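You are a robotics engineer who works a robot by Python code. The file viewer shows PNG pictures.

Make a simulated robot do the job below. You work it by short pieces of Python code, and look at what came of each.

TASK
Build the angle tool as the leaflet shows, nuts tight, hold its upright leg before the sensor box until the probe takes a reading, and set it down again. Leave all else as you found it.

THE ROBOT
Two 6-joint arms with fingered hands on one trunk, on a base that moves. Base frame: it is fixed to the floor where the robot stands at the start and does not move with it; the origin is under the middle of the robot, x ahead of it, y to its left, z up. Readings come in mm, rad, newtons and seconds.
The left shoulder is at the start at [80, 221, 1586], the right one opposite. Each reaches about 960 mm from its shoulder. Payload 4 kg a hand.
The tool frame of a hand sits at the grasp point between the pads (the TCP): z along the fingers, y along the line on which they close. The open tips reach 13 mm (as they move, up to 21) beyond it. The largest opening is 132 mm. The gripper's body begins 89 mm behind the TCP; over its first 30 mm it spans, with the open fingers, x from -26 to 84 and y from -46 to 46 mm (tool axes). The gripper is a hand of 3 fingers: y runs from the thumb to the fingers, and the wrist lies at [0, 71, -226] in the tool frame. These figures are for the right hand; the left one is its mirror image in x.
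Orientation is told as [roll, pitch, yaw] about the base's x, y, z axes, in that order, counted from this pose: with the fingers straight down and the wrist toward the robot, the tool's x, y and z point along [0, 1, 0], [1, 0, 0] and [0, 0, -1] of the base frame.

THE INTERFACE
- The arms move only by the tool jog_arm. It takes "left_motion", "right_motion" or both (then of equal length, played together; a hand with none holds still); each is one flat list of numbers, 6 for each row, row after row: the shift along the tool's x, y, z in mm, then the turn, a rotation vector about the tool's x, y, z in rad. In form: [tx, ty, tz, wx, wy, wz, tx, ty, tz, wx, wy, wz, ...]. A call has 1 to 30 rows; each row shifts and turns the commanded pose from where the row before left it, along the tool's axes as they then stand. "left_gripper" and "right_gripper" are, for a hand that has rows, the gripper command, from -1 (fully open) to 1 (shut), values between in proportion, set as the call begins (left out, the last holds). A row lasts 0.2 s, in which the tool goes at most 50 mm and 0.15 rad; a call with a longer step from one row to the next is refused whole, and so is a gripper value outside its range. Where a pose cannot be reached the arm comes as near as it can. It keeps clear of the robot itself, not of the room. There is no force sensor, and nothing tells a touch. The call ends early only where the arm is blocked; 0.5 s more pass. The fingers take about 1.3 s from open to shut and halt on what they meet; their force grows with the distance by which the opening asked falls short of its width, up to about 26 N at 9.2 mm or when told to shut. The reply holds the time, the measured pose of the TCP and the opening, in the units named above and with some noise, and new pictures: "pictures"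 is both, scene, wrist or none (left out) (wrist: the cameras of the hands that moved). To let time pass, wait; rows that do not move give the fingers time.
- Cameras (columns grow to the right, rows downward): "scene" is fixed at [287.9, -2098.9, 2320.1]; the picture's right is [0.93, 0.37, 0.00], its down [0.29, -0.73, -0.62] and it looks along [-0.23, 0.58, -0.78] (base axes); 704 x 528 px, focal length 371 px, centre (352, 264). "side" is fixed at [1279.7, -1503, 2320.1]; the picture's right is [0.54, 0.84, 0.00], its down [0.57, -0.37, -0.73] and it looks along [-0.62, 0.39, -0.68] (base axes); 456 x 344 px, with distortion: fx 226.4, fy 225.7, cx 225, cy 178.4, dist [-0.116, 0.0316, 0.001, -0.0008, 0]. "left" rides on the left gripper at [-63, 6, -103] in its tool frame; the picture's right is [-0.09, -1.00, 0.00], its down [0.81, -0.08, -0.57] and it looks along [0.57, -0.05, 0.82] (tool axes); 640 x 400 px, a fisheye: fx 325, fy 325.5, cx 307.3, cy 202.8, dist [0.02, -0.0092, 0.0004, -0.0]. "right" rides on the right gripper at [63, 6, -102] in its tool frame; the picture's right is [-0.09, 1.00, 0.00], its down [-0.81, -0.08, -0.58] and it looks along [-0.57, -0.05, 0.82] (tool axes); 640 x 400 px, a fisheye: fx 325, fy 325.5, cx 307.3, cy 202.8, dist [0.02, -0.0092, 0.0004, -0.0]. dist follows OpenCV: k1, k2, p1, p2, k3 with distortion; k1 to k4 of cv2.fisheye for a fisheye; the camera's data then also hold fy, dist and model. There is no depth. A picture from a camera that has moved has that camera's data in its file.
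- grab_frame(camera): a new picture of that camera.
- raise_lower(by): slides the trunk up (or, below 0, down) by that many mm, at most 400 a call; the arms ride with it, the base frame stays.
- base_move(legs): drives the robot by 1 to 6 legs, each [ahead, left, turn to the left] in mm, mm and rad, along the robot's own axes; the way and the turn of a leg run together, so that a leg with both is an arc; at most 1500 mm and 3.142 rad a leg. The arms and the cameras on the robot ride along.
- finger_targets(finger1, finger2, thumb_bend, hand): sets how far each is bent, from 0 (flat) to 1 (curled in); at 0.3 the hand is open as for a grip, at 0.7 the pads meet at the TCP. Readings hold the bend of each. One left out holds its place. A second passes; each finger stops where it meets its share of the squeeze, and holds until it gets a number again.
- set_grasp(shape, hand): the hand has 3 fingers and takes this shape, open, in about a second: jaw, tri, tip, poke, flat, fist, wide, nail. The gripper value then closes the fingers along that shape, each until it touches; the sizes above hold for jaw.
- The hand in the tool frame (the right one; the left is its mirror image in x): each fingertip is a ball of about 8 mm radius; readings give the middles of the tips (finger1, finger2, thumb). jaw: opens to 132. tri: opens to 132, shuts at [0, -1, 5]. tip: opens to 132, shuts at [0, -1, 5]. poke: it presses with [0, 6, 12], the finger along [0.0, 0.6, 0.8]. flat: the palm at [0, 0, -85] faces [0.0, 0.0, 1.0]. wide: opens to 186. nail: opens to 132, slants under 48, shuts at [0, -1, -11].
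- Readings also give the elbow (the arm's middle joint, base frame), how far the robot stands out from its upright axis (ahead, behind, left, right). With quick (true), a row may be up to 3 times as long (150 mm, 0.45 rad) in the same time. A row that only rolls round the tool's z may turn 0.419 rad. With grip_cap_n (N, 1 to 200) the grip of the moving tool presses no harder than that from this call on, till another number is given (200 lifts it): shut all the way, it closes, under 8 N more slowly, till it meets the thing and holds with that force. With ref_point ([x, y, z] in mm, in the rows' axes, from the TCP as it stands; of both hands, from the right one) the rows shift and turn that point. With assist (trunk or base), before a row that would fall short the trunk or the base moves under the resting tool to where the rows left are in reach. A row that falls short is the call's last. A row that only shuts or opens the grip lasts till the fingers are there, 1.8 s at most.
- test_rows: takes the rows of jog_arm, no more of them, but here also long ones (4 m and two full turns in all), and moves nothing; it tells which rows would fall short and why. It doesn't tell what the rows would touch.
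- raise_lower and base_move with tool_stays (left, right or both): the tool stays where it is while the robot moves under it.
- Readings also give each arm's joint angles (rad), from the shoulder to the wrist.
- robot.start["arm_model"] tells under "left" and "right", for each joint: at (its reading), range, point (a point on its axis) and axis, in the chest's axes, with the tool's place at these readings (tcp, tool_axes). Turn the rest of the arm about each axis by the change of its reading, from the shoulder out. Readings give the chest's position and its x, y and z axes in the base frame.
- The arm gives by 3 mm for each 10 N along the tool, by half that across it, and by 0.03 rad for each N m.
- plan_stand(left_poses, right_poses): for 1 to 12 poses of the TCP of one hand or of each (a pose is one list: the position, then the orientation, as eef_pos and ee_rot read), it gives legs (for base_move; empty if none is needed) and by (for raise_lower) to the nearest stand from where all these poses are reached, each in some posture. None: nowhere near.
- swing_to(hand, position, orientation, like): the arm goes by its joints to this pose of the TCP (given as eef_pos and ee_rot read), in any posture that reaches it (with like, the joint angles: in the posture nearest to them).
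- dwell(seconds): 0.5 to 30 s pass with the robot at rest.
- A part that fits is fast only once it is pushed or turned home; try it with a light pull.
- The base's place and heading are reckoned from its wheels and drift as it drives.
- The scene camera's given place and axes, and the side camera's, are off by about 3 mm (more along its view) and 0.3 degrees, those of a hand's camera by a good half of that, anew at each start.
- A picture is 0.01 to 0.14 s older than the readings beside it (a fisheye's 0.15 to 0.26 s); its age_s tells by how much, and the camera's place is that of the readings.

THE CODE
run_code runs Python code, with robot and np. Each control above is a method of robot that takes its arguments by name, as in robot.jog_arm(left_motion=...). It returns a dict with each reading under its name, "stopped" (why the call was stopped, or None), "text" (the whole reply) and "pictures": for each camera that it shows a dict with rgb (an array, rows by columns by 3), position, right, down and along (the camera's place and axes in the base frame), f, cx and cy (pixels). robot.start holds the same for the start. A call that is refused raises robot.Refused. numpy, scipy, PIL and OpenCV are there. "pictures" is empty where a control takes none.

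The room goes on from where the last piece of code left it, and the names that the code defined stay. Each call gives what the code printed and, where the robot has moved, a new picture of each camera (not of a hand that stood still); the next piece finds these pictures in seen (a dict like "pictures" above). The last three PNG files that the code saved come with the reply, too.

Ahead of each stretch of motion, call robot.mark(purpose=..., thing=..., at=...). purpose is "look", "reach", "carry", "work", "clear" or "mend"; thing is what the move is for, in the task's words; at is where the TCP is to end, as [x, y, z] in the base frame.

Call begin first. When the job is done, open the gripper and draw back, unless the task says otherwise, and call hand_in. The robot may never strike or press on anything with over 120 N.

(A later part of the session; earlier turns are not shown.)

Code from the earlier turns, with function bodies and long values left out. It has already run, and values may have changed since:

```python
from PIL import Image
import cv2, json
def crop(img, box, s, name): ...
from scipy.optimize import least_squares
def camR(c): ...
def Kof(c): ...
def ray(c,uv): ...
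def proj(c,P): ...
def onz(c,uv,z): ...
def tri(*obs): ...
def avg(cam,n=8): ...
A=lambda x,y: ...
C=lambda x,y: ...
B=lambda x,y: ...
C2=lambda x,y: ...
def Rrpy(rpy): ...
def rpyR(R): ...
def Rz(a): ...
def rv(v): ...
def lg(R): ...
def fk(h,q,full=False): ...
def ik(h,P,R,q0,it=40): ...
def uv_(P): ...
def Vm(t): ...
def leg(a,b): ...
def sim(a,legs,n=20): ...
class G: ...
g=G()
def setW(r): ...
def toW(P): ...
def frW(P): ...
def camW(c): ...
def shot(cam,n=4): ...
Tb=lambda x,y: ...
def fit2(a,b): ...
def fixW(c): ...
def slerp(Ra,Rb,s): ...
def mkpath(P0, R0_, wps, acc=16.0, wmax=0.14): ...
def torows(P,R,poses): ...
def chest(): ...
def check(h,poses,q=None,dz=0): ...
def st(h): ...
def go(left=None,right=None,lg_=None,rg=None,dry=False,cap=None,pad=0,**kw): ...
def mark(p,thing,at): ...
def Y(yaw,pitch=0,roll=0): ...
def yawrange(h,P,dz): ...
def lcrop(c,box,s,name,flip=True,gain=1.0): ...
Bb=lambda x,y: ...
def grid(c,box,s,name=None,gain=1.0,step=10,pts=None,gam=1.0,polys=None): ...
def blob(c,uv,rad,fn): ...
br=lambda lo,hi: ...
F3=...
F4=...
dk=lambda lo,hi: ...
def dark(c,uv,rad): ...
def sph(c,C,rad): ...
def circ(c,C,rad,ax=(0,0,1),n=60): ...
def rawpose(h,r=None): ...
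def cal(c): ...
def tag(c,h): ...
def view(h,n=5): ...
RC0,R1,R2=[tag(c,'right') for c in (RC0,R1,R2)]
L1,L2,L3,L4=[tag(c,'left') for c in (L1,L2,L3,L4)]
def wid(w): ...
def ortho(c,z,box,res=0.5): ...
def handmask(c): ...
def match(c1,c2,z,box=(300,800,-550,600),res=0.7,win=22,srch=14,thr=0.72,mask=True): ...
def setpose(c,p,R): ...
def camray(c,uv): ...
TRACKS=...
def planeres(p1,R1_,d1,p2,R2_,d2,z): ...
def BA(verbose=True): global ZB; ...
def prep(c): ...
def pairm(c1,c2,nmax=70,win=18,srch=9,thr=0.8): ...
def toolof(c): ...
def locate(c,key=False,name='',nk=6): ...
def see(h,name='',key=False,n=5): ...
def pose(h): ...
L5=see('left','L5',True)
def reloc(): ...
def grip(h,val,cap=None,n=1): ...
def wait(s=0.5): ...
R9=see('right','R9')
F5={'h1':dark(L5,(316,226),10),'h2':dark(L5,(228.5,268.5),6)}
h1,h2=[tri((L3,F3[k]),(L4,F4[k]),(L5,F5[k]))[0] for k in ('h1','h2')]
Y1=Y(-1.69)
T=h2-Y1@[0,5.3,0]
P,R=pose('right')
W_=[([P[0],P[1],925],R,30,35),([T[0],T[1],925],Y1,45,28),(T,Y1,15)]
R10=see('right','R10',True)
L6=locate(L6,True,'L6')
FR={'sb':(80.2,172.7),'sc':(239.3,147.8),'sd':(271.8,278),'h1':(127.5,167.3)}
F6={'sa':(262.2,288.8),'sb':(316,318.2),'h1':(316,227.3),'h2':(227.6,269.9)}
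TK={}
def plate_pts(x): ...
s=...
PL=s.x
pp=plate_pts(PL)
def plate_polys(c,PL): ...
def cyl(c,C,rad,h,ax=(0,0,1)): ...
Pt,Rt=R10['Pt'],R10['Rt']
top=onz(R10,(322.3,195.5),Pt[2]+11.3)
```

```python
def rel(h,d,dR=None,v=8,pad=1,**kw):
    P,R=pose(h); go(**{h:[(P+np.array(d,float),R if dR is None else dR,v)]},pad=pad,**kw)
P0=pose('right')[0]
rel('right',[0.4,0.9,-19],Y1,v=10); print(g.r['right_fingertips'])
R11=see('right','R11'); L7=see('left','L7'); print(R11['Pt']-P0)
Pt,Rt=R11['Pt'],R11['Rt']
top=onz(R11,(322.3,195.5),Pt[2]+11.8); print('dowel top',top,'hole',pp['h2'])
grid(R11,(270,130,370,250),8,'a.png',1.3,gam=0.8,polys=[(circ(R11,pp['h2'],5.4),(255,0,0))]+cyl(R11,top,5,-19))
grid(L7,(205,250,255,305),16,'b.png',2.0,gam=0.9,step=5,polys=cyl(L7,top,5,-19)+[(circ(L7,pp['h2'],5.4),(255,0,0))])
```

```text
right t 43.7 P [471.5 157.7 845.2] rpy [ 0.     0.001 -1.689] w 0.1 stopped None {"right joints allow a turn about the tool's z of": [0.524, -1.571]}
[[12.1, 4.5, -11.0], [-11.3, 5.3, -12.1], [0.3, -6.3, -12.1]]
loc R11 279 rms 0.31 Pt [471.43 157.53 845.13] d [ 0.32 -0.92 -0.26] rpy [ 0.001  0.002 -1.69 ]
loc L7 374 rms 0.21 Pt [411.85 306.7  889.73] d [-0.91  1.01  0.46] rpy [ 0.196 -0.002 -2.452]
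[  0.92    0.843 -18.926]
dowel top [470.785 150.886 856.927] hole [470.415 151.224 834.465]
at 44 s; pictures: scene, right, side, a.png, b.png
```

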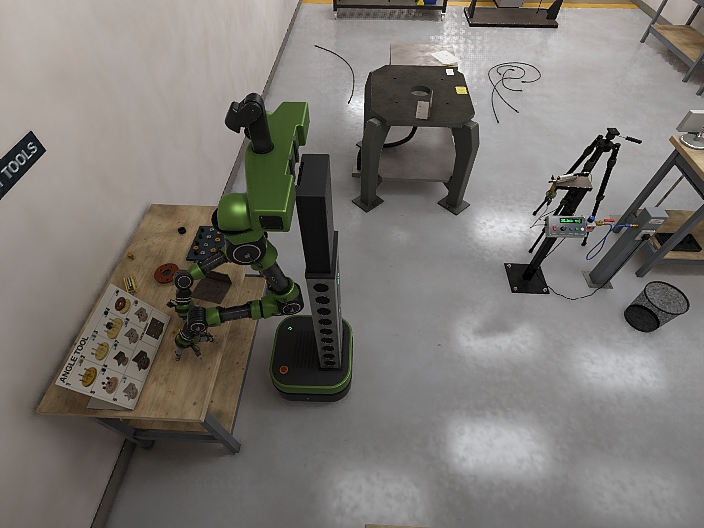

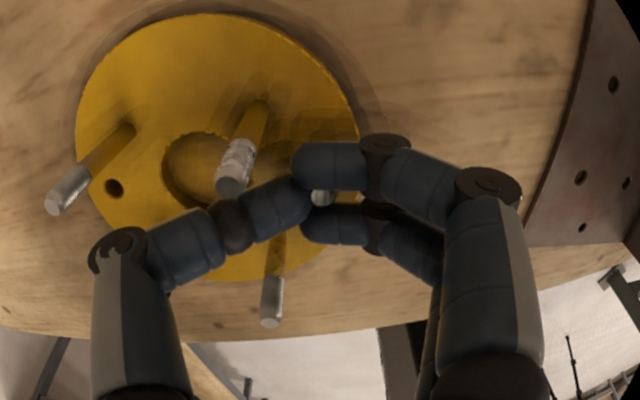

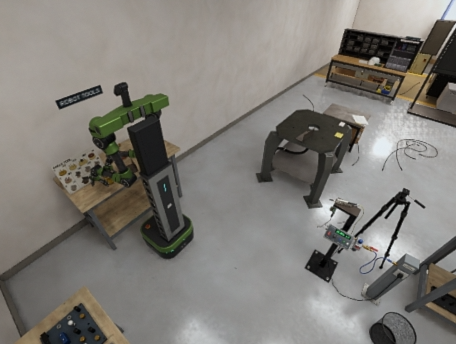

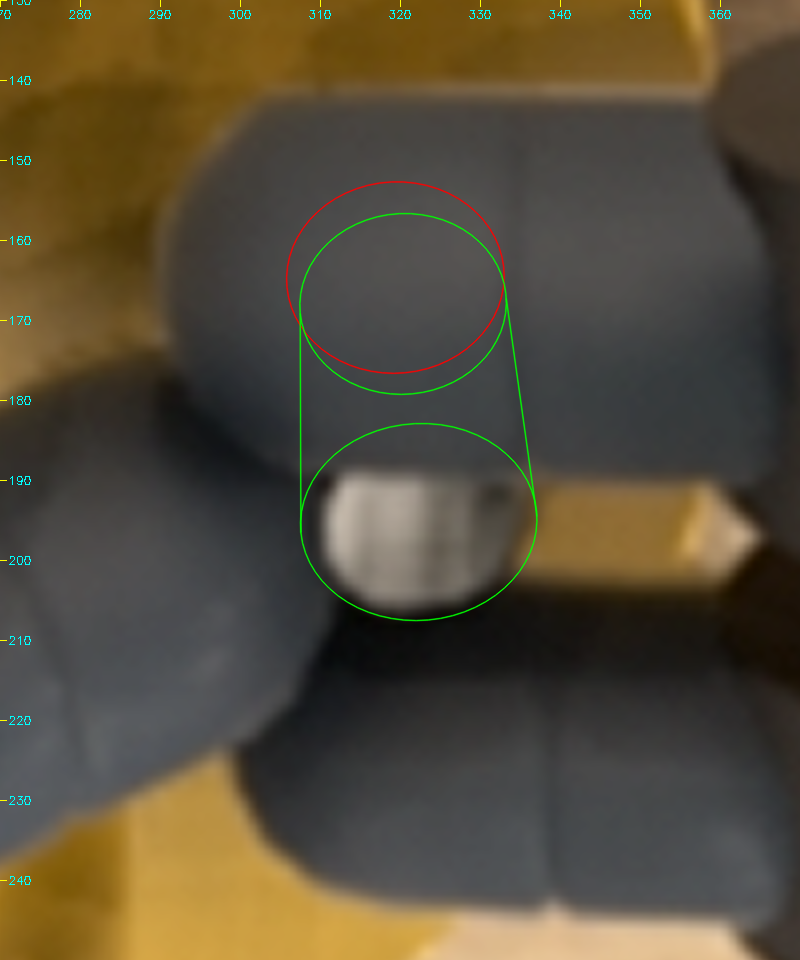

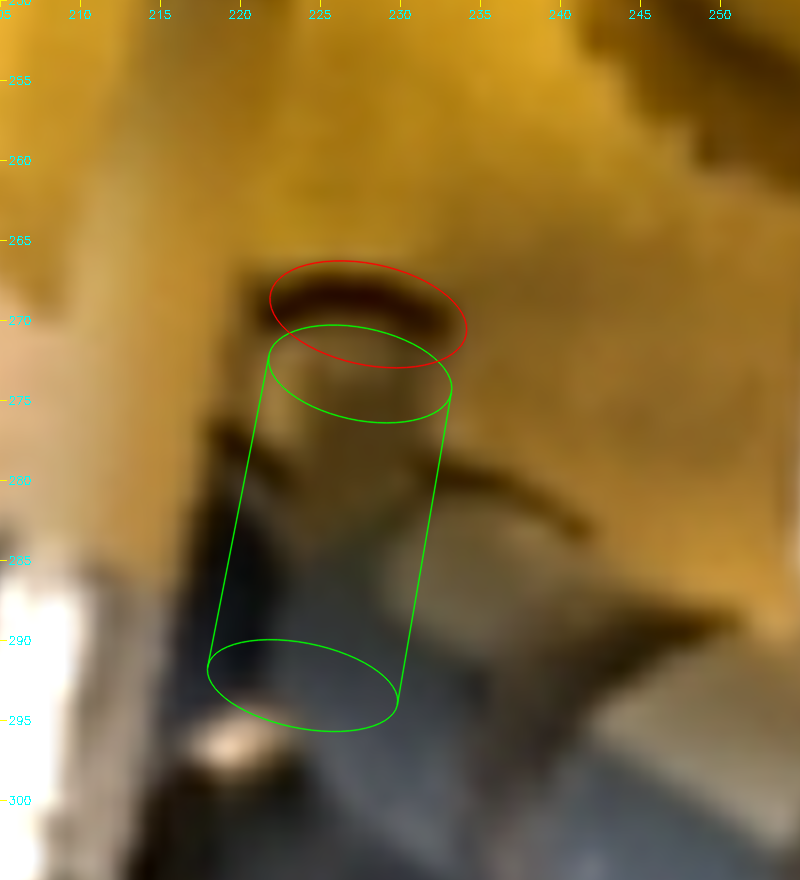

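```python
P0=pose('right')[0]
mark('carry','dowel 1',P0+[0,0,-11])
rel('right',[-0.3,0.3,-11],v=4); print(g.r['right_fingertips'])
R12=see('right','R12'); L8=see('left','L8'); print(R12['Pt']-P0)
Pt,Rt=R12['Pt'],R12['Rt']
top=onz(R12,(322.3,195.5),Pt[2]+11.8); print('dowel top',top,'hole',pp['h2'])
grid(R12,(270,130,370,250),8,'a.png',1.3,gam=0.8,polys=[(circ(R12,pp['h2'],5.4),(255,0,0))]+cyl(R12,top,5,-19))
grid(L8,(195,240,265,305),12,'b.png',2.0,gam=0.9,step=5,polys=[(circ(L8,pp['h2'],5.4),(255,0,0))])
```

```text
right t 45.1 P [470.5 157.  835. ] rpy [ 0.002  0.004 -1.689] w 0.1 stopped None {"right joints allow a turn about the tool's z of": [0.524, -1.571]}
[[11.8, 3.6, -12.1], [-12.1, 4.3, -11.9], [-0.2, -5.4, -13.6]]
loc R12 199 rms 0.28 Pt [470.32 156.76 834.82] d [-0.18 -0.87 -0.85] rpy [ 0.003  0.003 -1.69 ]
loc L8 371 rms 0.20 Pt [411.73 306.55 889.82] d [-1.01  0.95  0.56] rpy [ 0.196 -0.001 -2.452]
[ -1.11   -0.777 -10.303]
dowel top [469.659 150.099 846.624] hole [470.415 151.224 834.465]
at 45 s; pictures: scene, right, side, a.png, b.png
```

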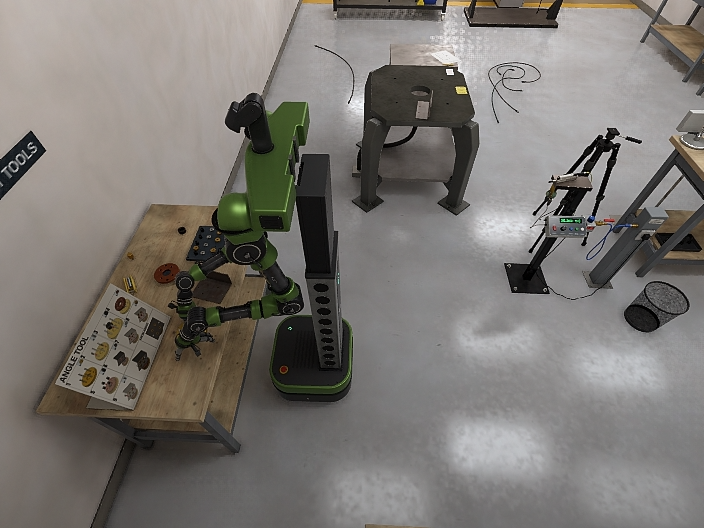

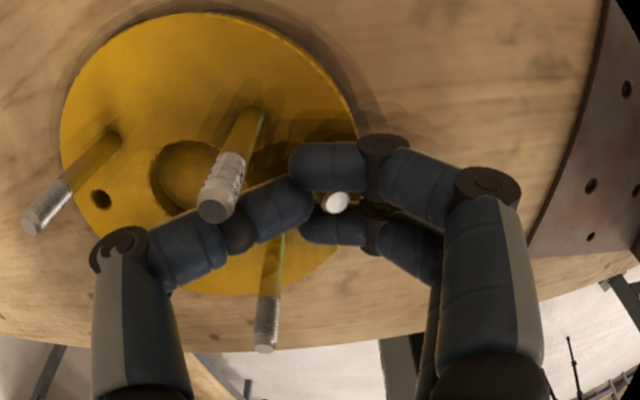

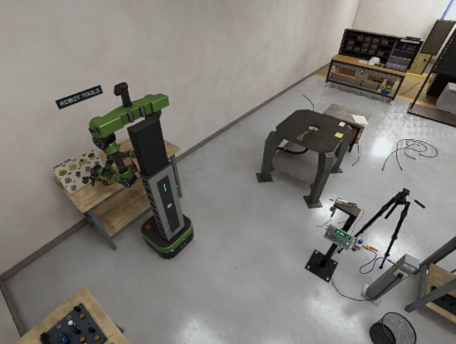

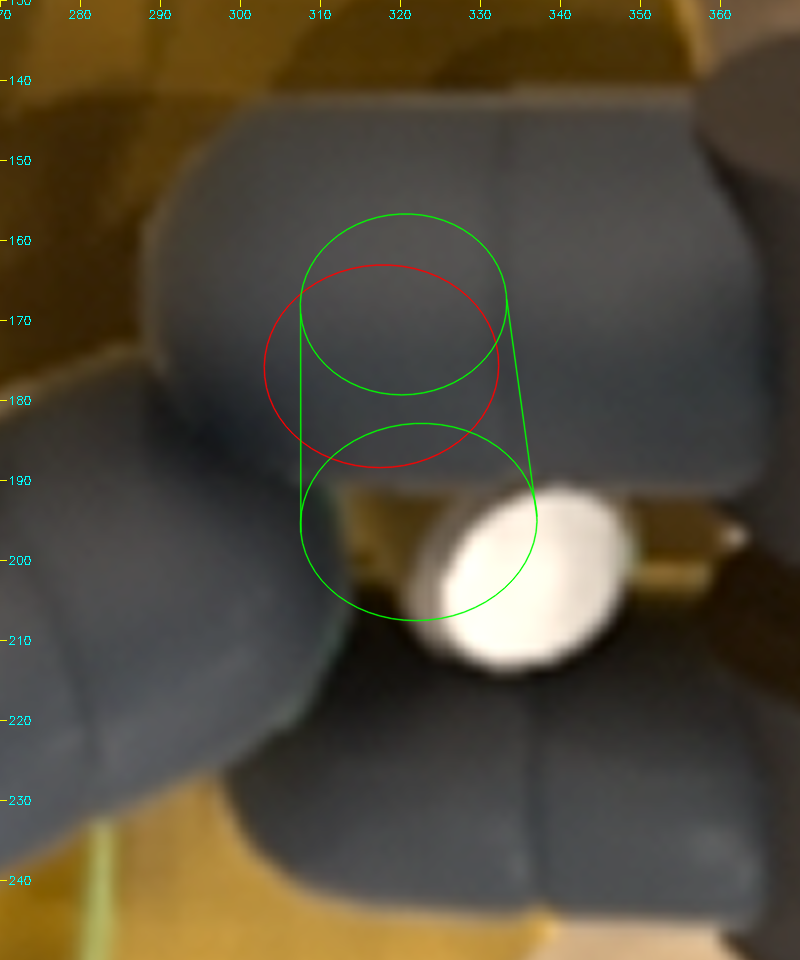

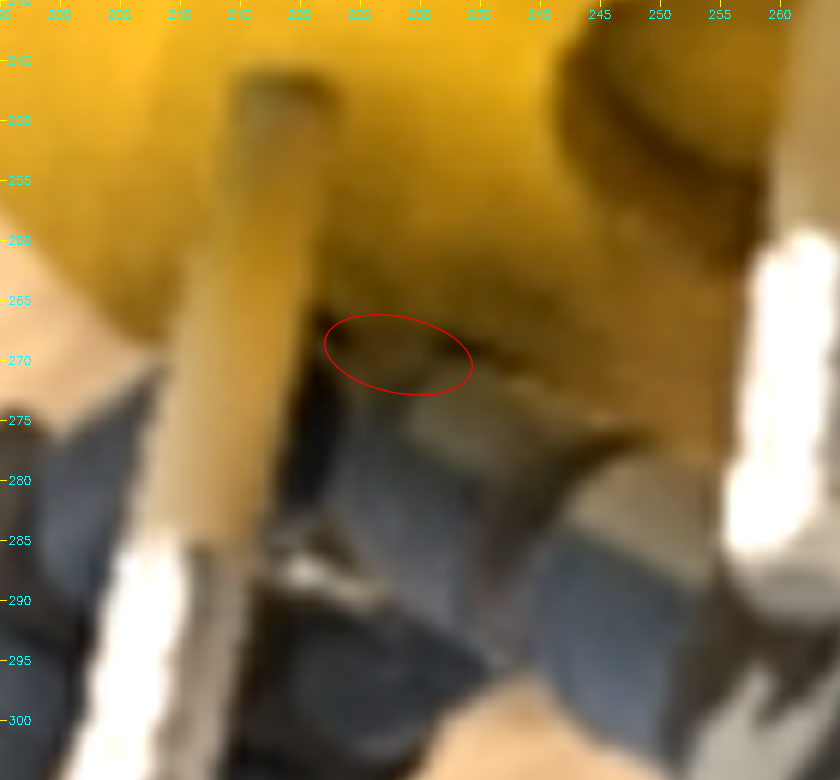

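```python
from skimage import measure
```

```text
Traceback (most recent call last):
  File "code37", line 2, in <module>
    from skimage import measure
ModuleNotFoundError: No module named 'skimage'
at 45 s; pictures: none, as the robot has not moved
```

```python
def contour(c,box,thr,s=8,fn=lambda a:a.mean(2)):
    x0,y0,x1,y1=box; a=fn(c['rgb'].astype(np.float32)); M=np.array([[s,0,-x0*s],[0,s,-y0*s]],float)
    b=cv2.warpAffine(a,M,(int((x1-x0)*s),int((y1-y0)*s)),flags=cv2.INTER_CUBIC)
    cs,_=cv2.findContours((b>thr).astype(np.uint8),cv2.RETR_EXTERNAL,cv2.CHAIN_APPROX_NONE); k=max(cs,key=cv2.contourArea)[:,0]
    return k/s+[x0,y0]
def circres(c,pts,C,ax,rad):
    d=ray(c,pts); t=((C-c['position'])@ax)/(d@ax); X=c['position']+d*t[:,None]; return np.linalg.norm(X-C,axis=1)-rad
k=contour(R12,(318,185,355,220),120)[::4]
def mk(x): return Pt+Rt@np.array([x[4],x[0],x[1]]), Rt@np.array([0,np.sin(x[2]),-np.cos(x[2])])
s=least_squares(lambda x:np.r_[circres(R12,k,*mk(x),x[3]),x[4]*3],[10,-14,0.4,4.3,0]); print(s.x,np.std(s.fun))
C_,ax=mk(s.x); print(C_,ax,'bottom',C_-19*ax,pp['h2'])
grid(R12,(290,160,370,230),12,'a.png',1.8,gam=0.7,polys=[(circ(R12,pp['h2'],5.4),(255,0,0))]+cyl(R12,C_,4.8,-19,ax))
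grid(L8,(205,255,250,300),20,'b.png',2.4,gam=0.9,step=5,polys=[(circ(L8,pp['h2'],5.4),(255,0,0))]+cyl(L8,C_,4.8,-19,ax))
# same fit for the hanging dowel and in the tray
for c,box,thr in ((R10,(305,183,340,212),85),(R9,(300,183,335,214),100)):
    k2=contour(c,box,thr); k2=k2[k2[:,1]>191][::3]; Pq,Rq=c['Pt'],c['Rt']
    mk2=lambda x:(Pq+Rq@np.array([x[4],x[0],x[1]]), Rq@np.array([0,np.sin(x[2]),-np.cos(x[2])]))
    s2=least_squares(lambda x:np.r_[circres(c,k2,*mk2(x),x[3]),x[4]*3],[6,-12,0.,4.3,0]); print(s2.x,np.std(s2.fun))
```

```text
[ 11.063 -16.298   0.354   3.937   0.001] 0.07647741653698226
[468.949 145.727 851.086] [-0.044 -0.347  0.937] bottom [469.789 152.317 833.286] [470.415 151.224 834.465]
[  6.412 -12.053  -0.046   3.56    0.014] 0.24089779578243412
[  3.382 -13.607  -0.289   1.972   0.124] 0.703234679534798
at 45 s; pictures: a.png, b.png
```

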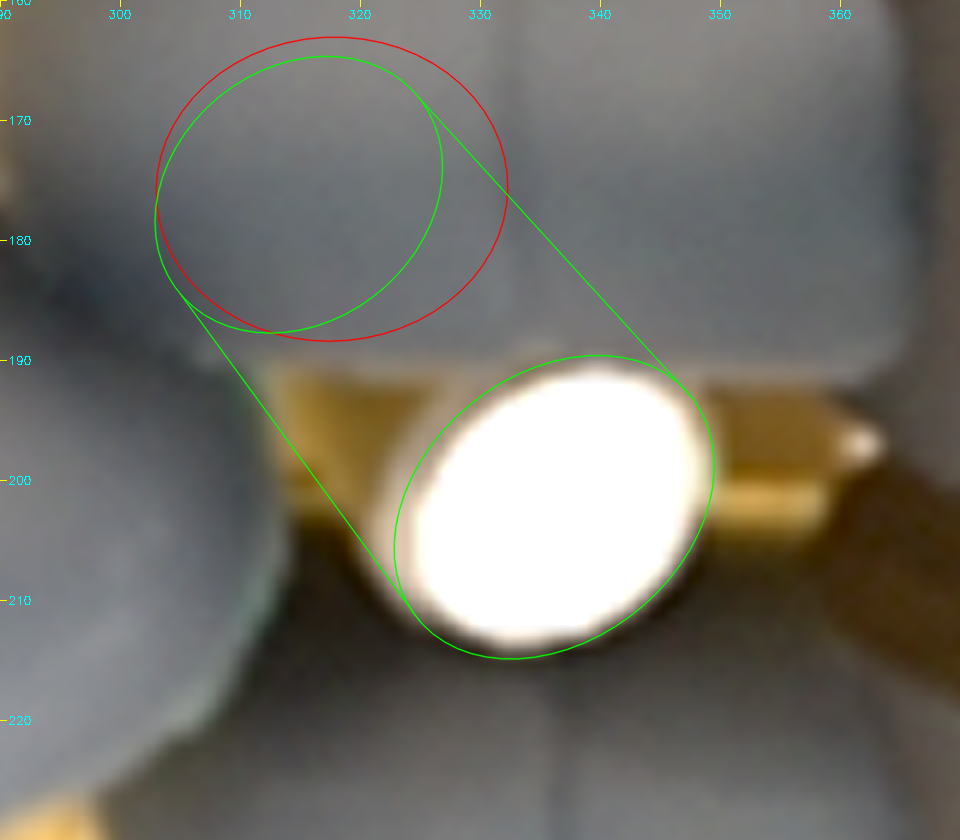

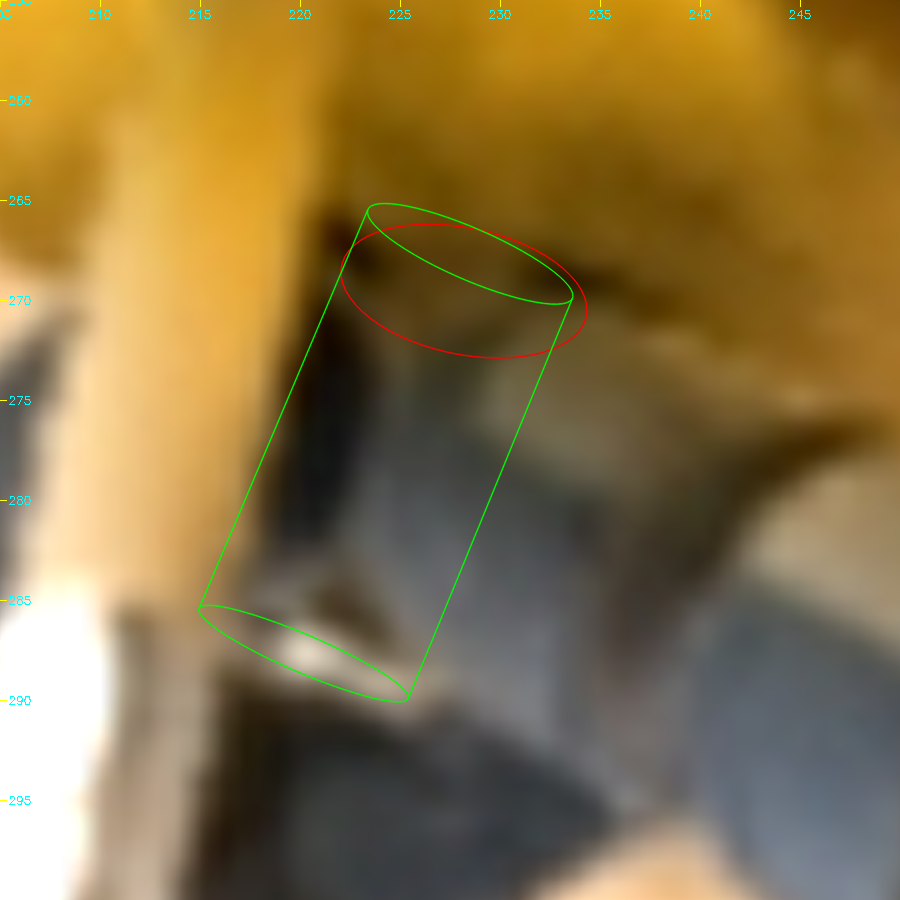

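```python
P0=pose('right')[0]
mark('mend','dowel 1',P0+[1.1,4.3,-0.3])
rel('right',[1.1,4.3,-0.3],v=2); print(g.r['right_fingertips'])
R13=see('right','R13'); L9=see('left','L9'); print(R13['Pt']-P0)
grid(R13,(280,150,380,240),10,'a.png',1.6,gam=0.7,polys=[(circ(R13,pp['h2'],5.4),(255,0,0))])
grid(L9,(195,245,265,305),14,'b.png',2.4,gam=0.9,step=5,polys=[(circ(L9,pp['h2'],5.4),(255,0,0))])
```

```text
right t 46.3 P [471.7 161.6 833.4] rpy [-0.     0.003 -1.692] w 0.1 stopped None {"right joints allow a turn about the tool's z of": [0.524, -1.396]}
[[11.8, 3.6, -12.1], [-12.1, 4.3, -11.9], [-0.3, -5.6, -14.3]]
loc R13 226 rms 0.31 Pt [471.66 161.11 833.56] d [-0.27 -1.12  0.14] rpy [ 0.001  0.003 -1.691]
loc L9 374 rms 0.21 Pt [411.78 306.67 889.83] d [-0.95  1.08  0.55] rpy [ 0.196 -0.002 -2.452]
[ 1.337  4.354 -1.262]
at 46 s; pictures: scene, right, side, a.png, b.png
```

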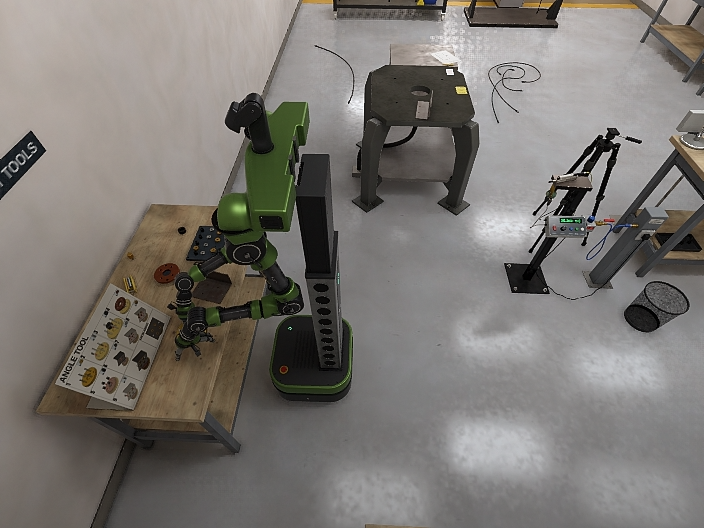

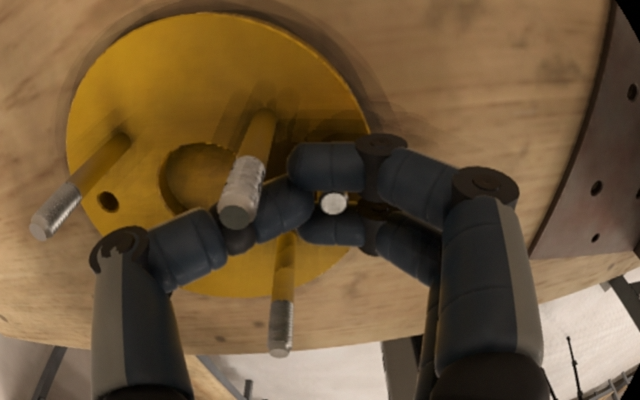

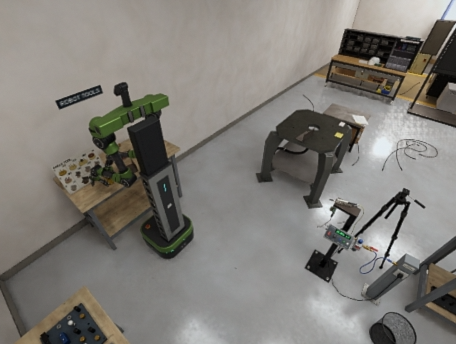

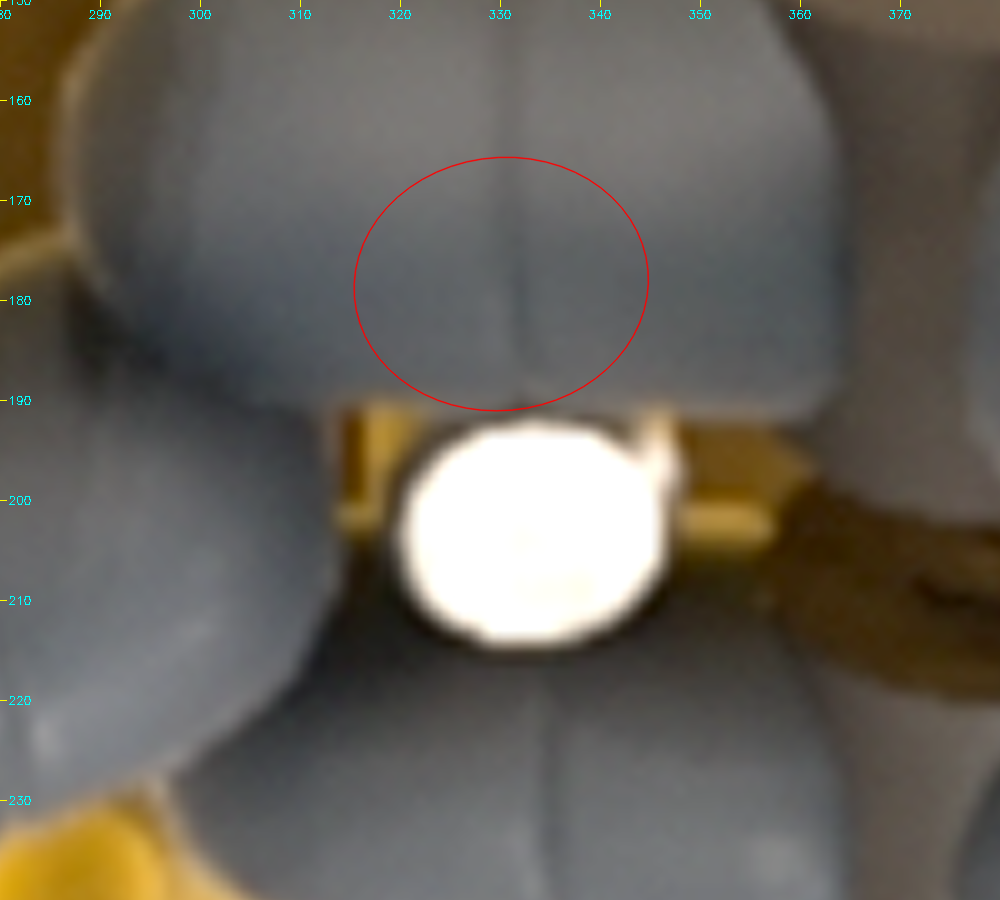

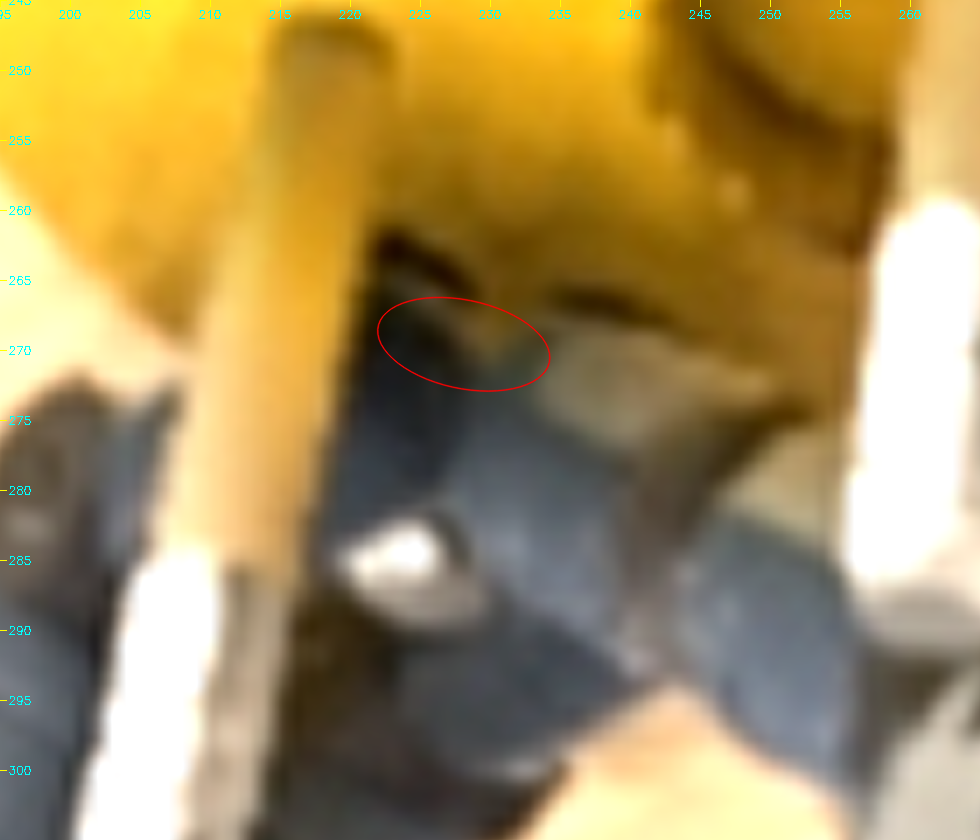

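```python
def fitface(c,k,x0,rad=None):
    Pq,Rq=c['Pt'],c['Rt']
    mk=lambda x:(Pq+Rq@np.array([x[4],x[0],x[1]]), Rq@np.array([0,np.sin(x[2]),-np.cos(x[2])]))
    s=least_squares(lambda x:np.r_[circres(c,k,*mk(x),x[3]),x[4]*3],x0); C_,ax=mk(s.x)
    print('tool y,z,tilt,rad',s.x[:4],'sd %.2f'%np.std(s.fun),'top',C_,'ax',ax); return C_,ax
k=contour(R13,(315,185,355,220),120); k=k[~((k[:,0]>341)&(k[:,1]<202))][::4]
C_,ax=fitface(R13,k,[10,-14,0.,4,0]); print('bottom',C_-20*ax,pp['h2'], tri((R13,proj(R13,C_)),(L9,(225,287.3))))
```

```text
tool y,z,tilt,rad [ 10.075 -16.668   0.018   3.984] sd 0.07 top [470.424 151.065 850.203] ax [-0.004 -0.021  1.   ]
bottom [470.498 151.483 830.207] [470.415 151.224 834.465] (array([471.072, 150.849, 851.461]), [0.3, 0.3])
at 46 s; pictures: none, as the robot has not moved
```

```python
P0=pose('right')[0]
mark('clear','dowel 1',P0)
grip('right',wid(22),n=4)
R14=see('right','R14'); L10=see('left','L10')
grid(R14,(240,120,400,250),7,'a.png',1.4,gam=0.7,polys=[(circ(R14,pp['h2'],5.4),(255,0,0)),circ(R14,pp['h2']+[0,0,10],4)])
grid(L10,(195,245,265,305),14,'b.png',2.4,gam=0.9,step=5,polys=[(circ(L10,pp['h2'],5.4),(255,0,0)),circ(L10,pp['h2']+[0,0,10],4)])
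```

```text
right t 48.5 P [471.5 161.8 833.4] rpy [-0.     0.003 -1.692] w 21.0 stopped None {"right joints allow a turn about the tool's z of": [0.524, -1.396]}
[[11.5, 18.4, -10.0], [-11.6, 18.7, -10.0], [0.0, -20.0, -11.5]] [0.69, 0.69, 0.48]
loc R14 186 rms 0.31 Pt [471.41 161.51 833.56] d [-0.33 -0.79  0.14] rpy [ 0.001  0.003 -1.691]
loc L10 371 rms 0.21 Pt [411.79 306.65 889.79] d [-0.97  0.96  0.52] rpy [ 0.196 -0.002 -2.452]
at 49 s; pictures: scene, right, side, a.png, b.png
```

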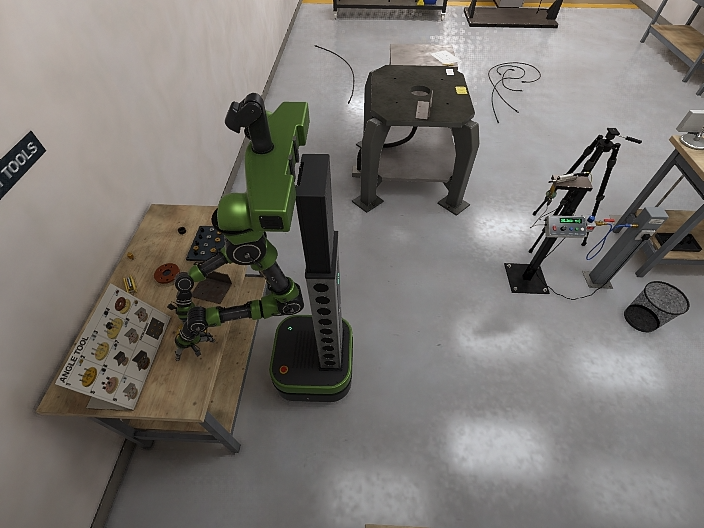

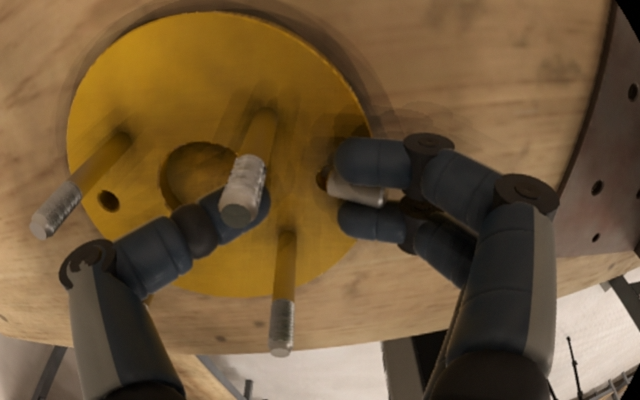

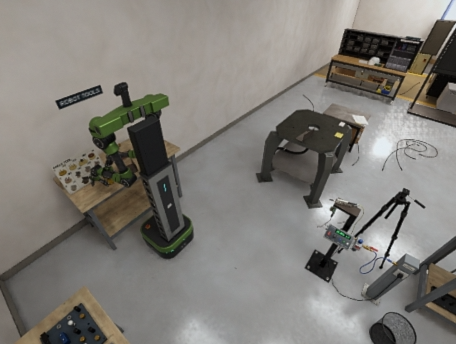

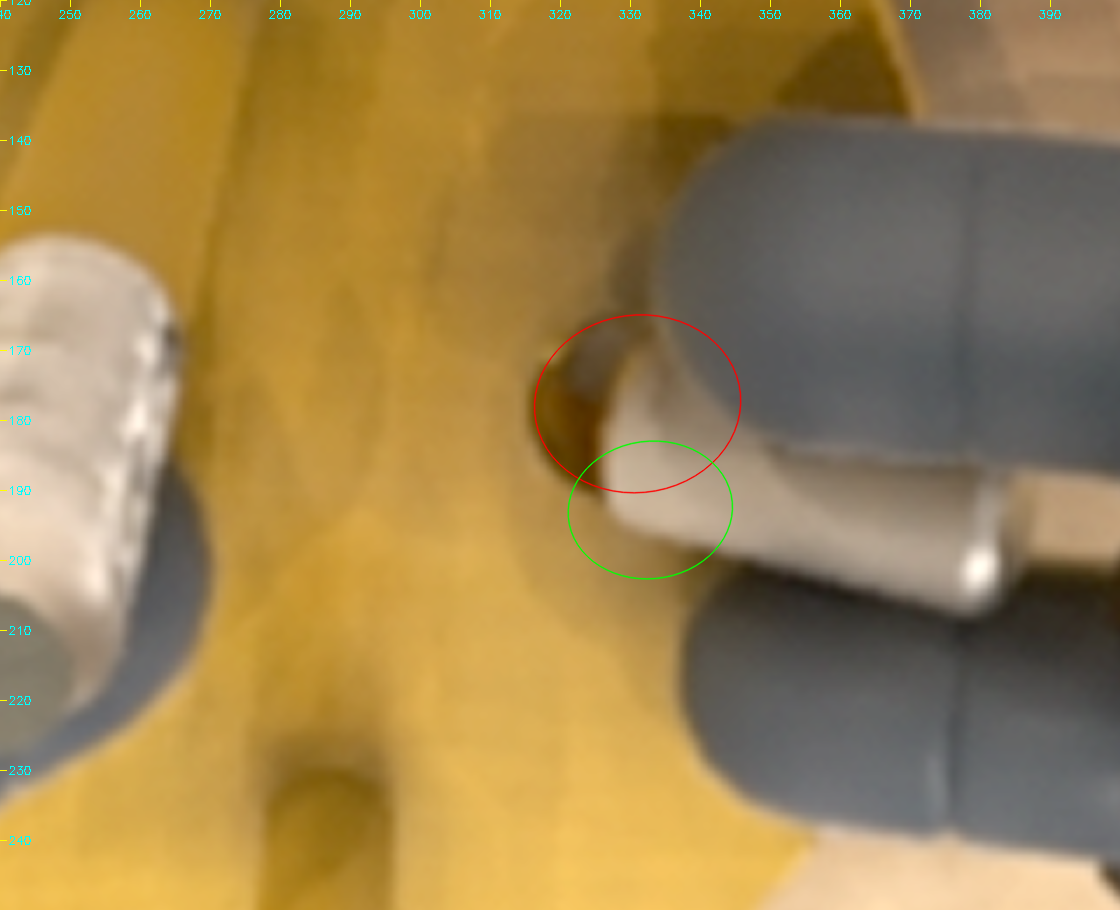

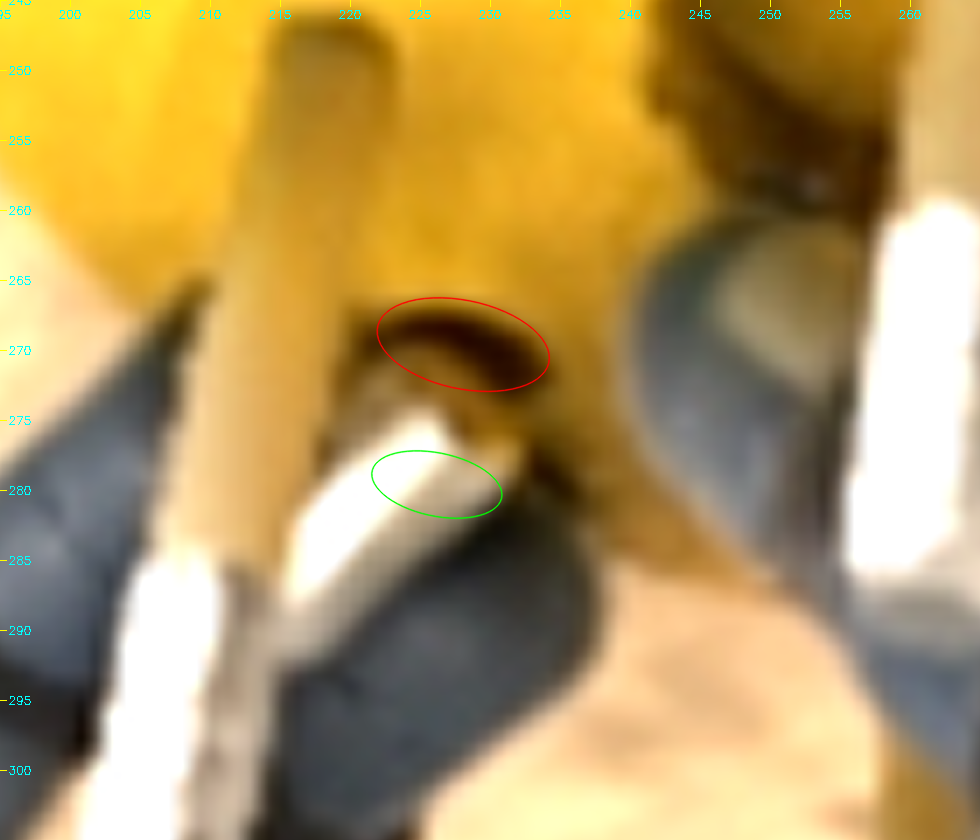

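```python
Pt,Rt=R14['Pt'],R14['Rt']
def dow(c,y,z,t,x=0): return c['Pt']+c['Rt']@np.array([x,y,z]), c['Rt']@np.array([0,np.sin(t),-np.cos(t)])
def dowpoly(c,F,ax,L=20,r=5,ch=1): return cyl(c,F+ch*ax,r,L-2*ch,ax)+[circ(c,F,r-ch,ax),circ(c,F+L*ax,r-ch,ax)]
ims=[];ims2=[]
for y,z,t in ((9.6,-5.5,1.2),(9.6,-6,1.3)):
    F,ax=dow(R14,y,z,t); print(F,ax)
    ims.append(grid(R14,(305,150,400,225),9,None,1.5,gam=0.8,polys=dowpoly(R14,F,ax)))
    ims2.append(grid(L10,(205,260,245,300),18,None,1.8,gam=0.9,step=5,polys=dowpoly(L10,F,ax)))
Image.fromarray(np.hstack(ims)).save('a.png'); Image.fromarray(np.hstack(ims2)).save('b.png')
print(Rt.T@(pp['h2']-Pt))
```

```text
[470.253 151.959 839.025] [-0.112 -0.926  0.359]
[470.253 151.958 839.525] [-0.116 -0.957  0.264]
[ 0.243 10.325 -0.942]
at 49 s; pictures: a.png, b.png
```

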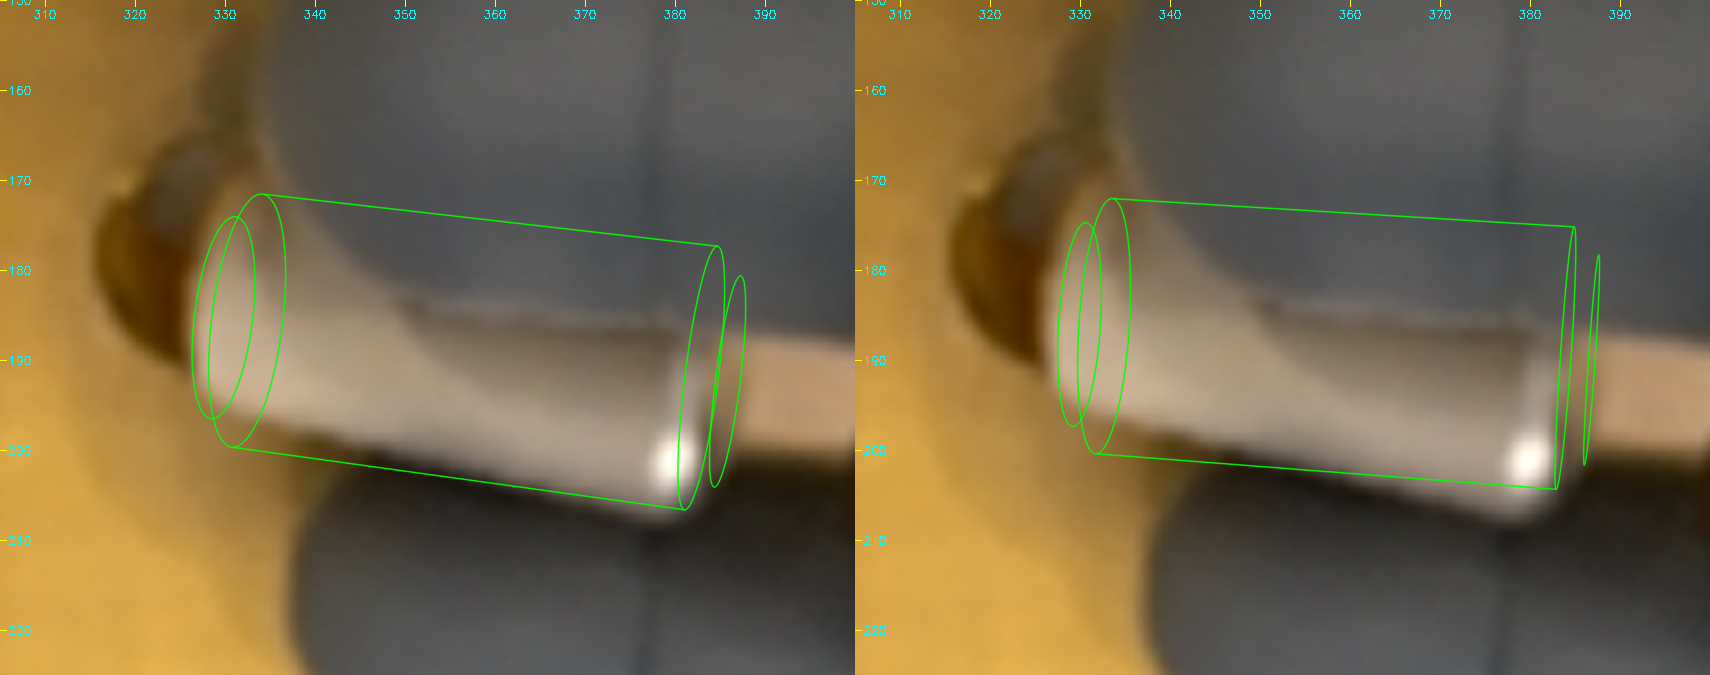

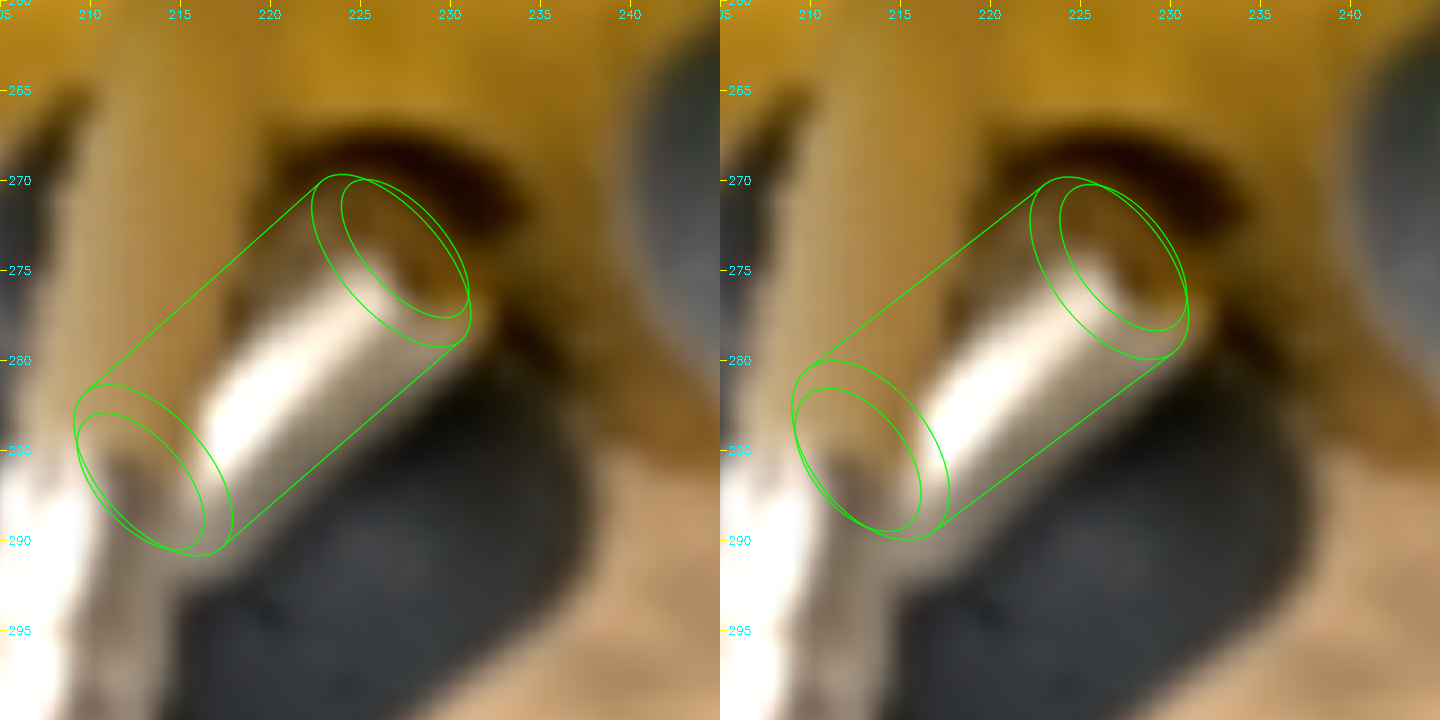

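```python
P0,Rq=pose('right'); T=P0+[0,0,28]-Rq@[0,18,0]
mark('mend','dowel 1',T)
go(right=[(P0+[0,0,14],Rq,10,6),(T,Y1,12)])
g.r=robot.finger_targets(finger1=0.48,finger2=0.48,thumb_bend=0.48,hand='right'); print(g.r['right_fingertips'],g.r['right_bend'])
wait()
R15=see('right','R15'); L11=see('left','L11')
grid(R15,(330,80,520,250),6,'a.png',1.5,gam=0.8)
grid(L11,(170,230,300,350),8,'b.png',2.0,gam=0.9,step=10,polys=[(circ(L11,pp['h2'],5.4),(255,0,0))])
```

```text
right t 49.9 P [473.7 178.6 861.4] rpy [ 0.001  0.002 -1.691] w 22.9 stopped None {"right joints allow a turn about the tool's z of": [0.524, -1.571]}
[[11.7, 26.5, -8.9], [-12.5, 27.2, -8.5], [-0.7, -23.4, -7.2]] [0.62, 0.62, 0.49]
loc R15 369 rms 0.28 Pt [473.67 178.54 861.12] d [ 0.13 -0.17 -0.55] rpy [ 0.002  0.003 -1.691]
loc L11 372 rms 0.20 Pt [411.76 306.69 889.76] d [-1.    1.    0.48] rpy [ 0.196 -0.002 -2.452]
at 51 s; pictures: scene, right, side, a.png, b.png
```

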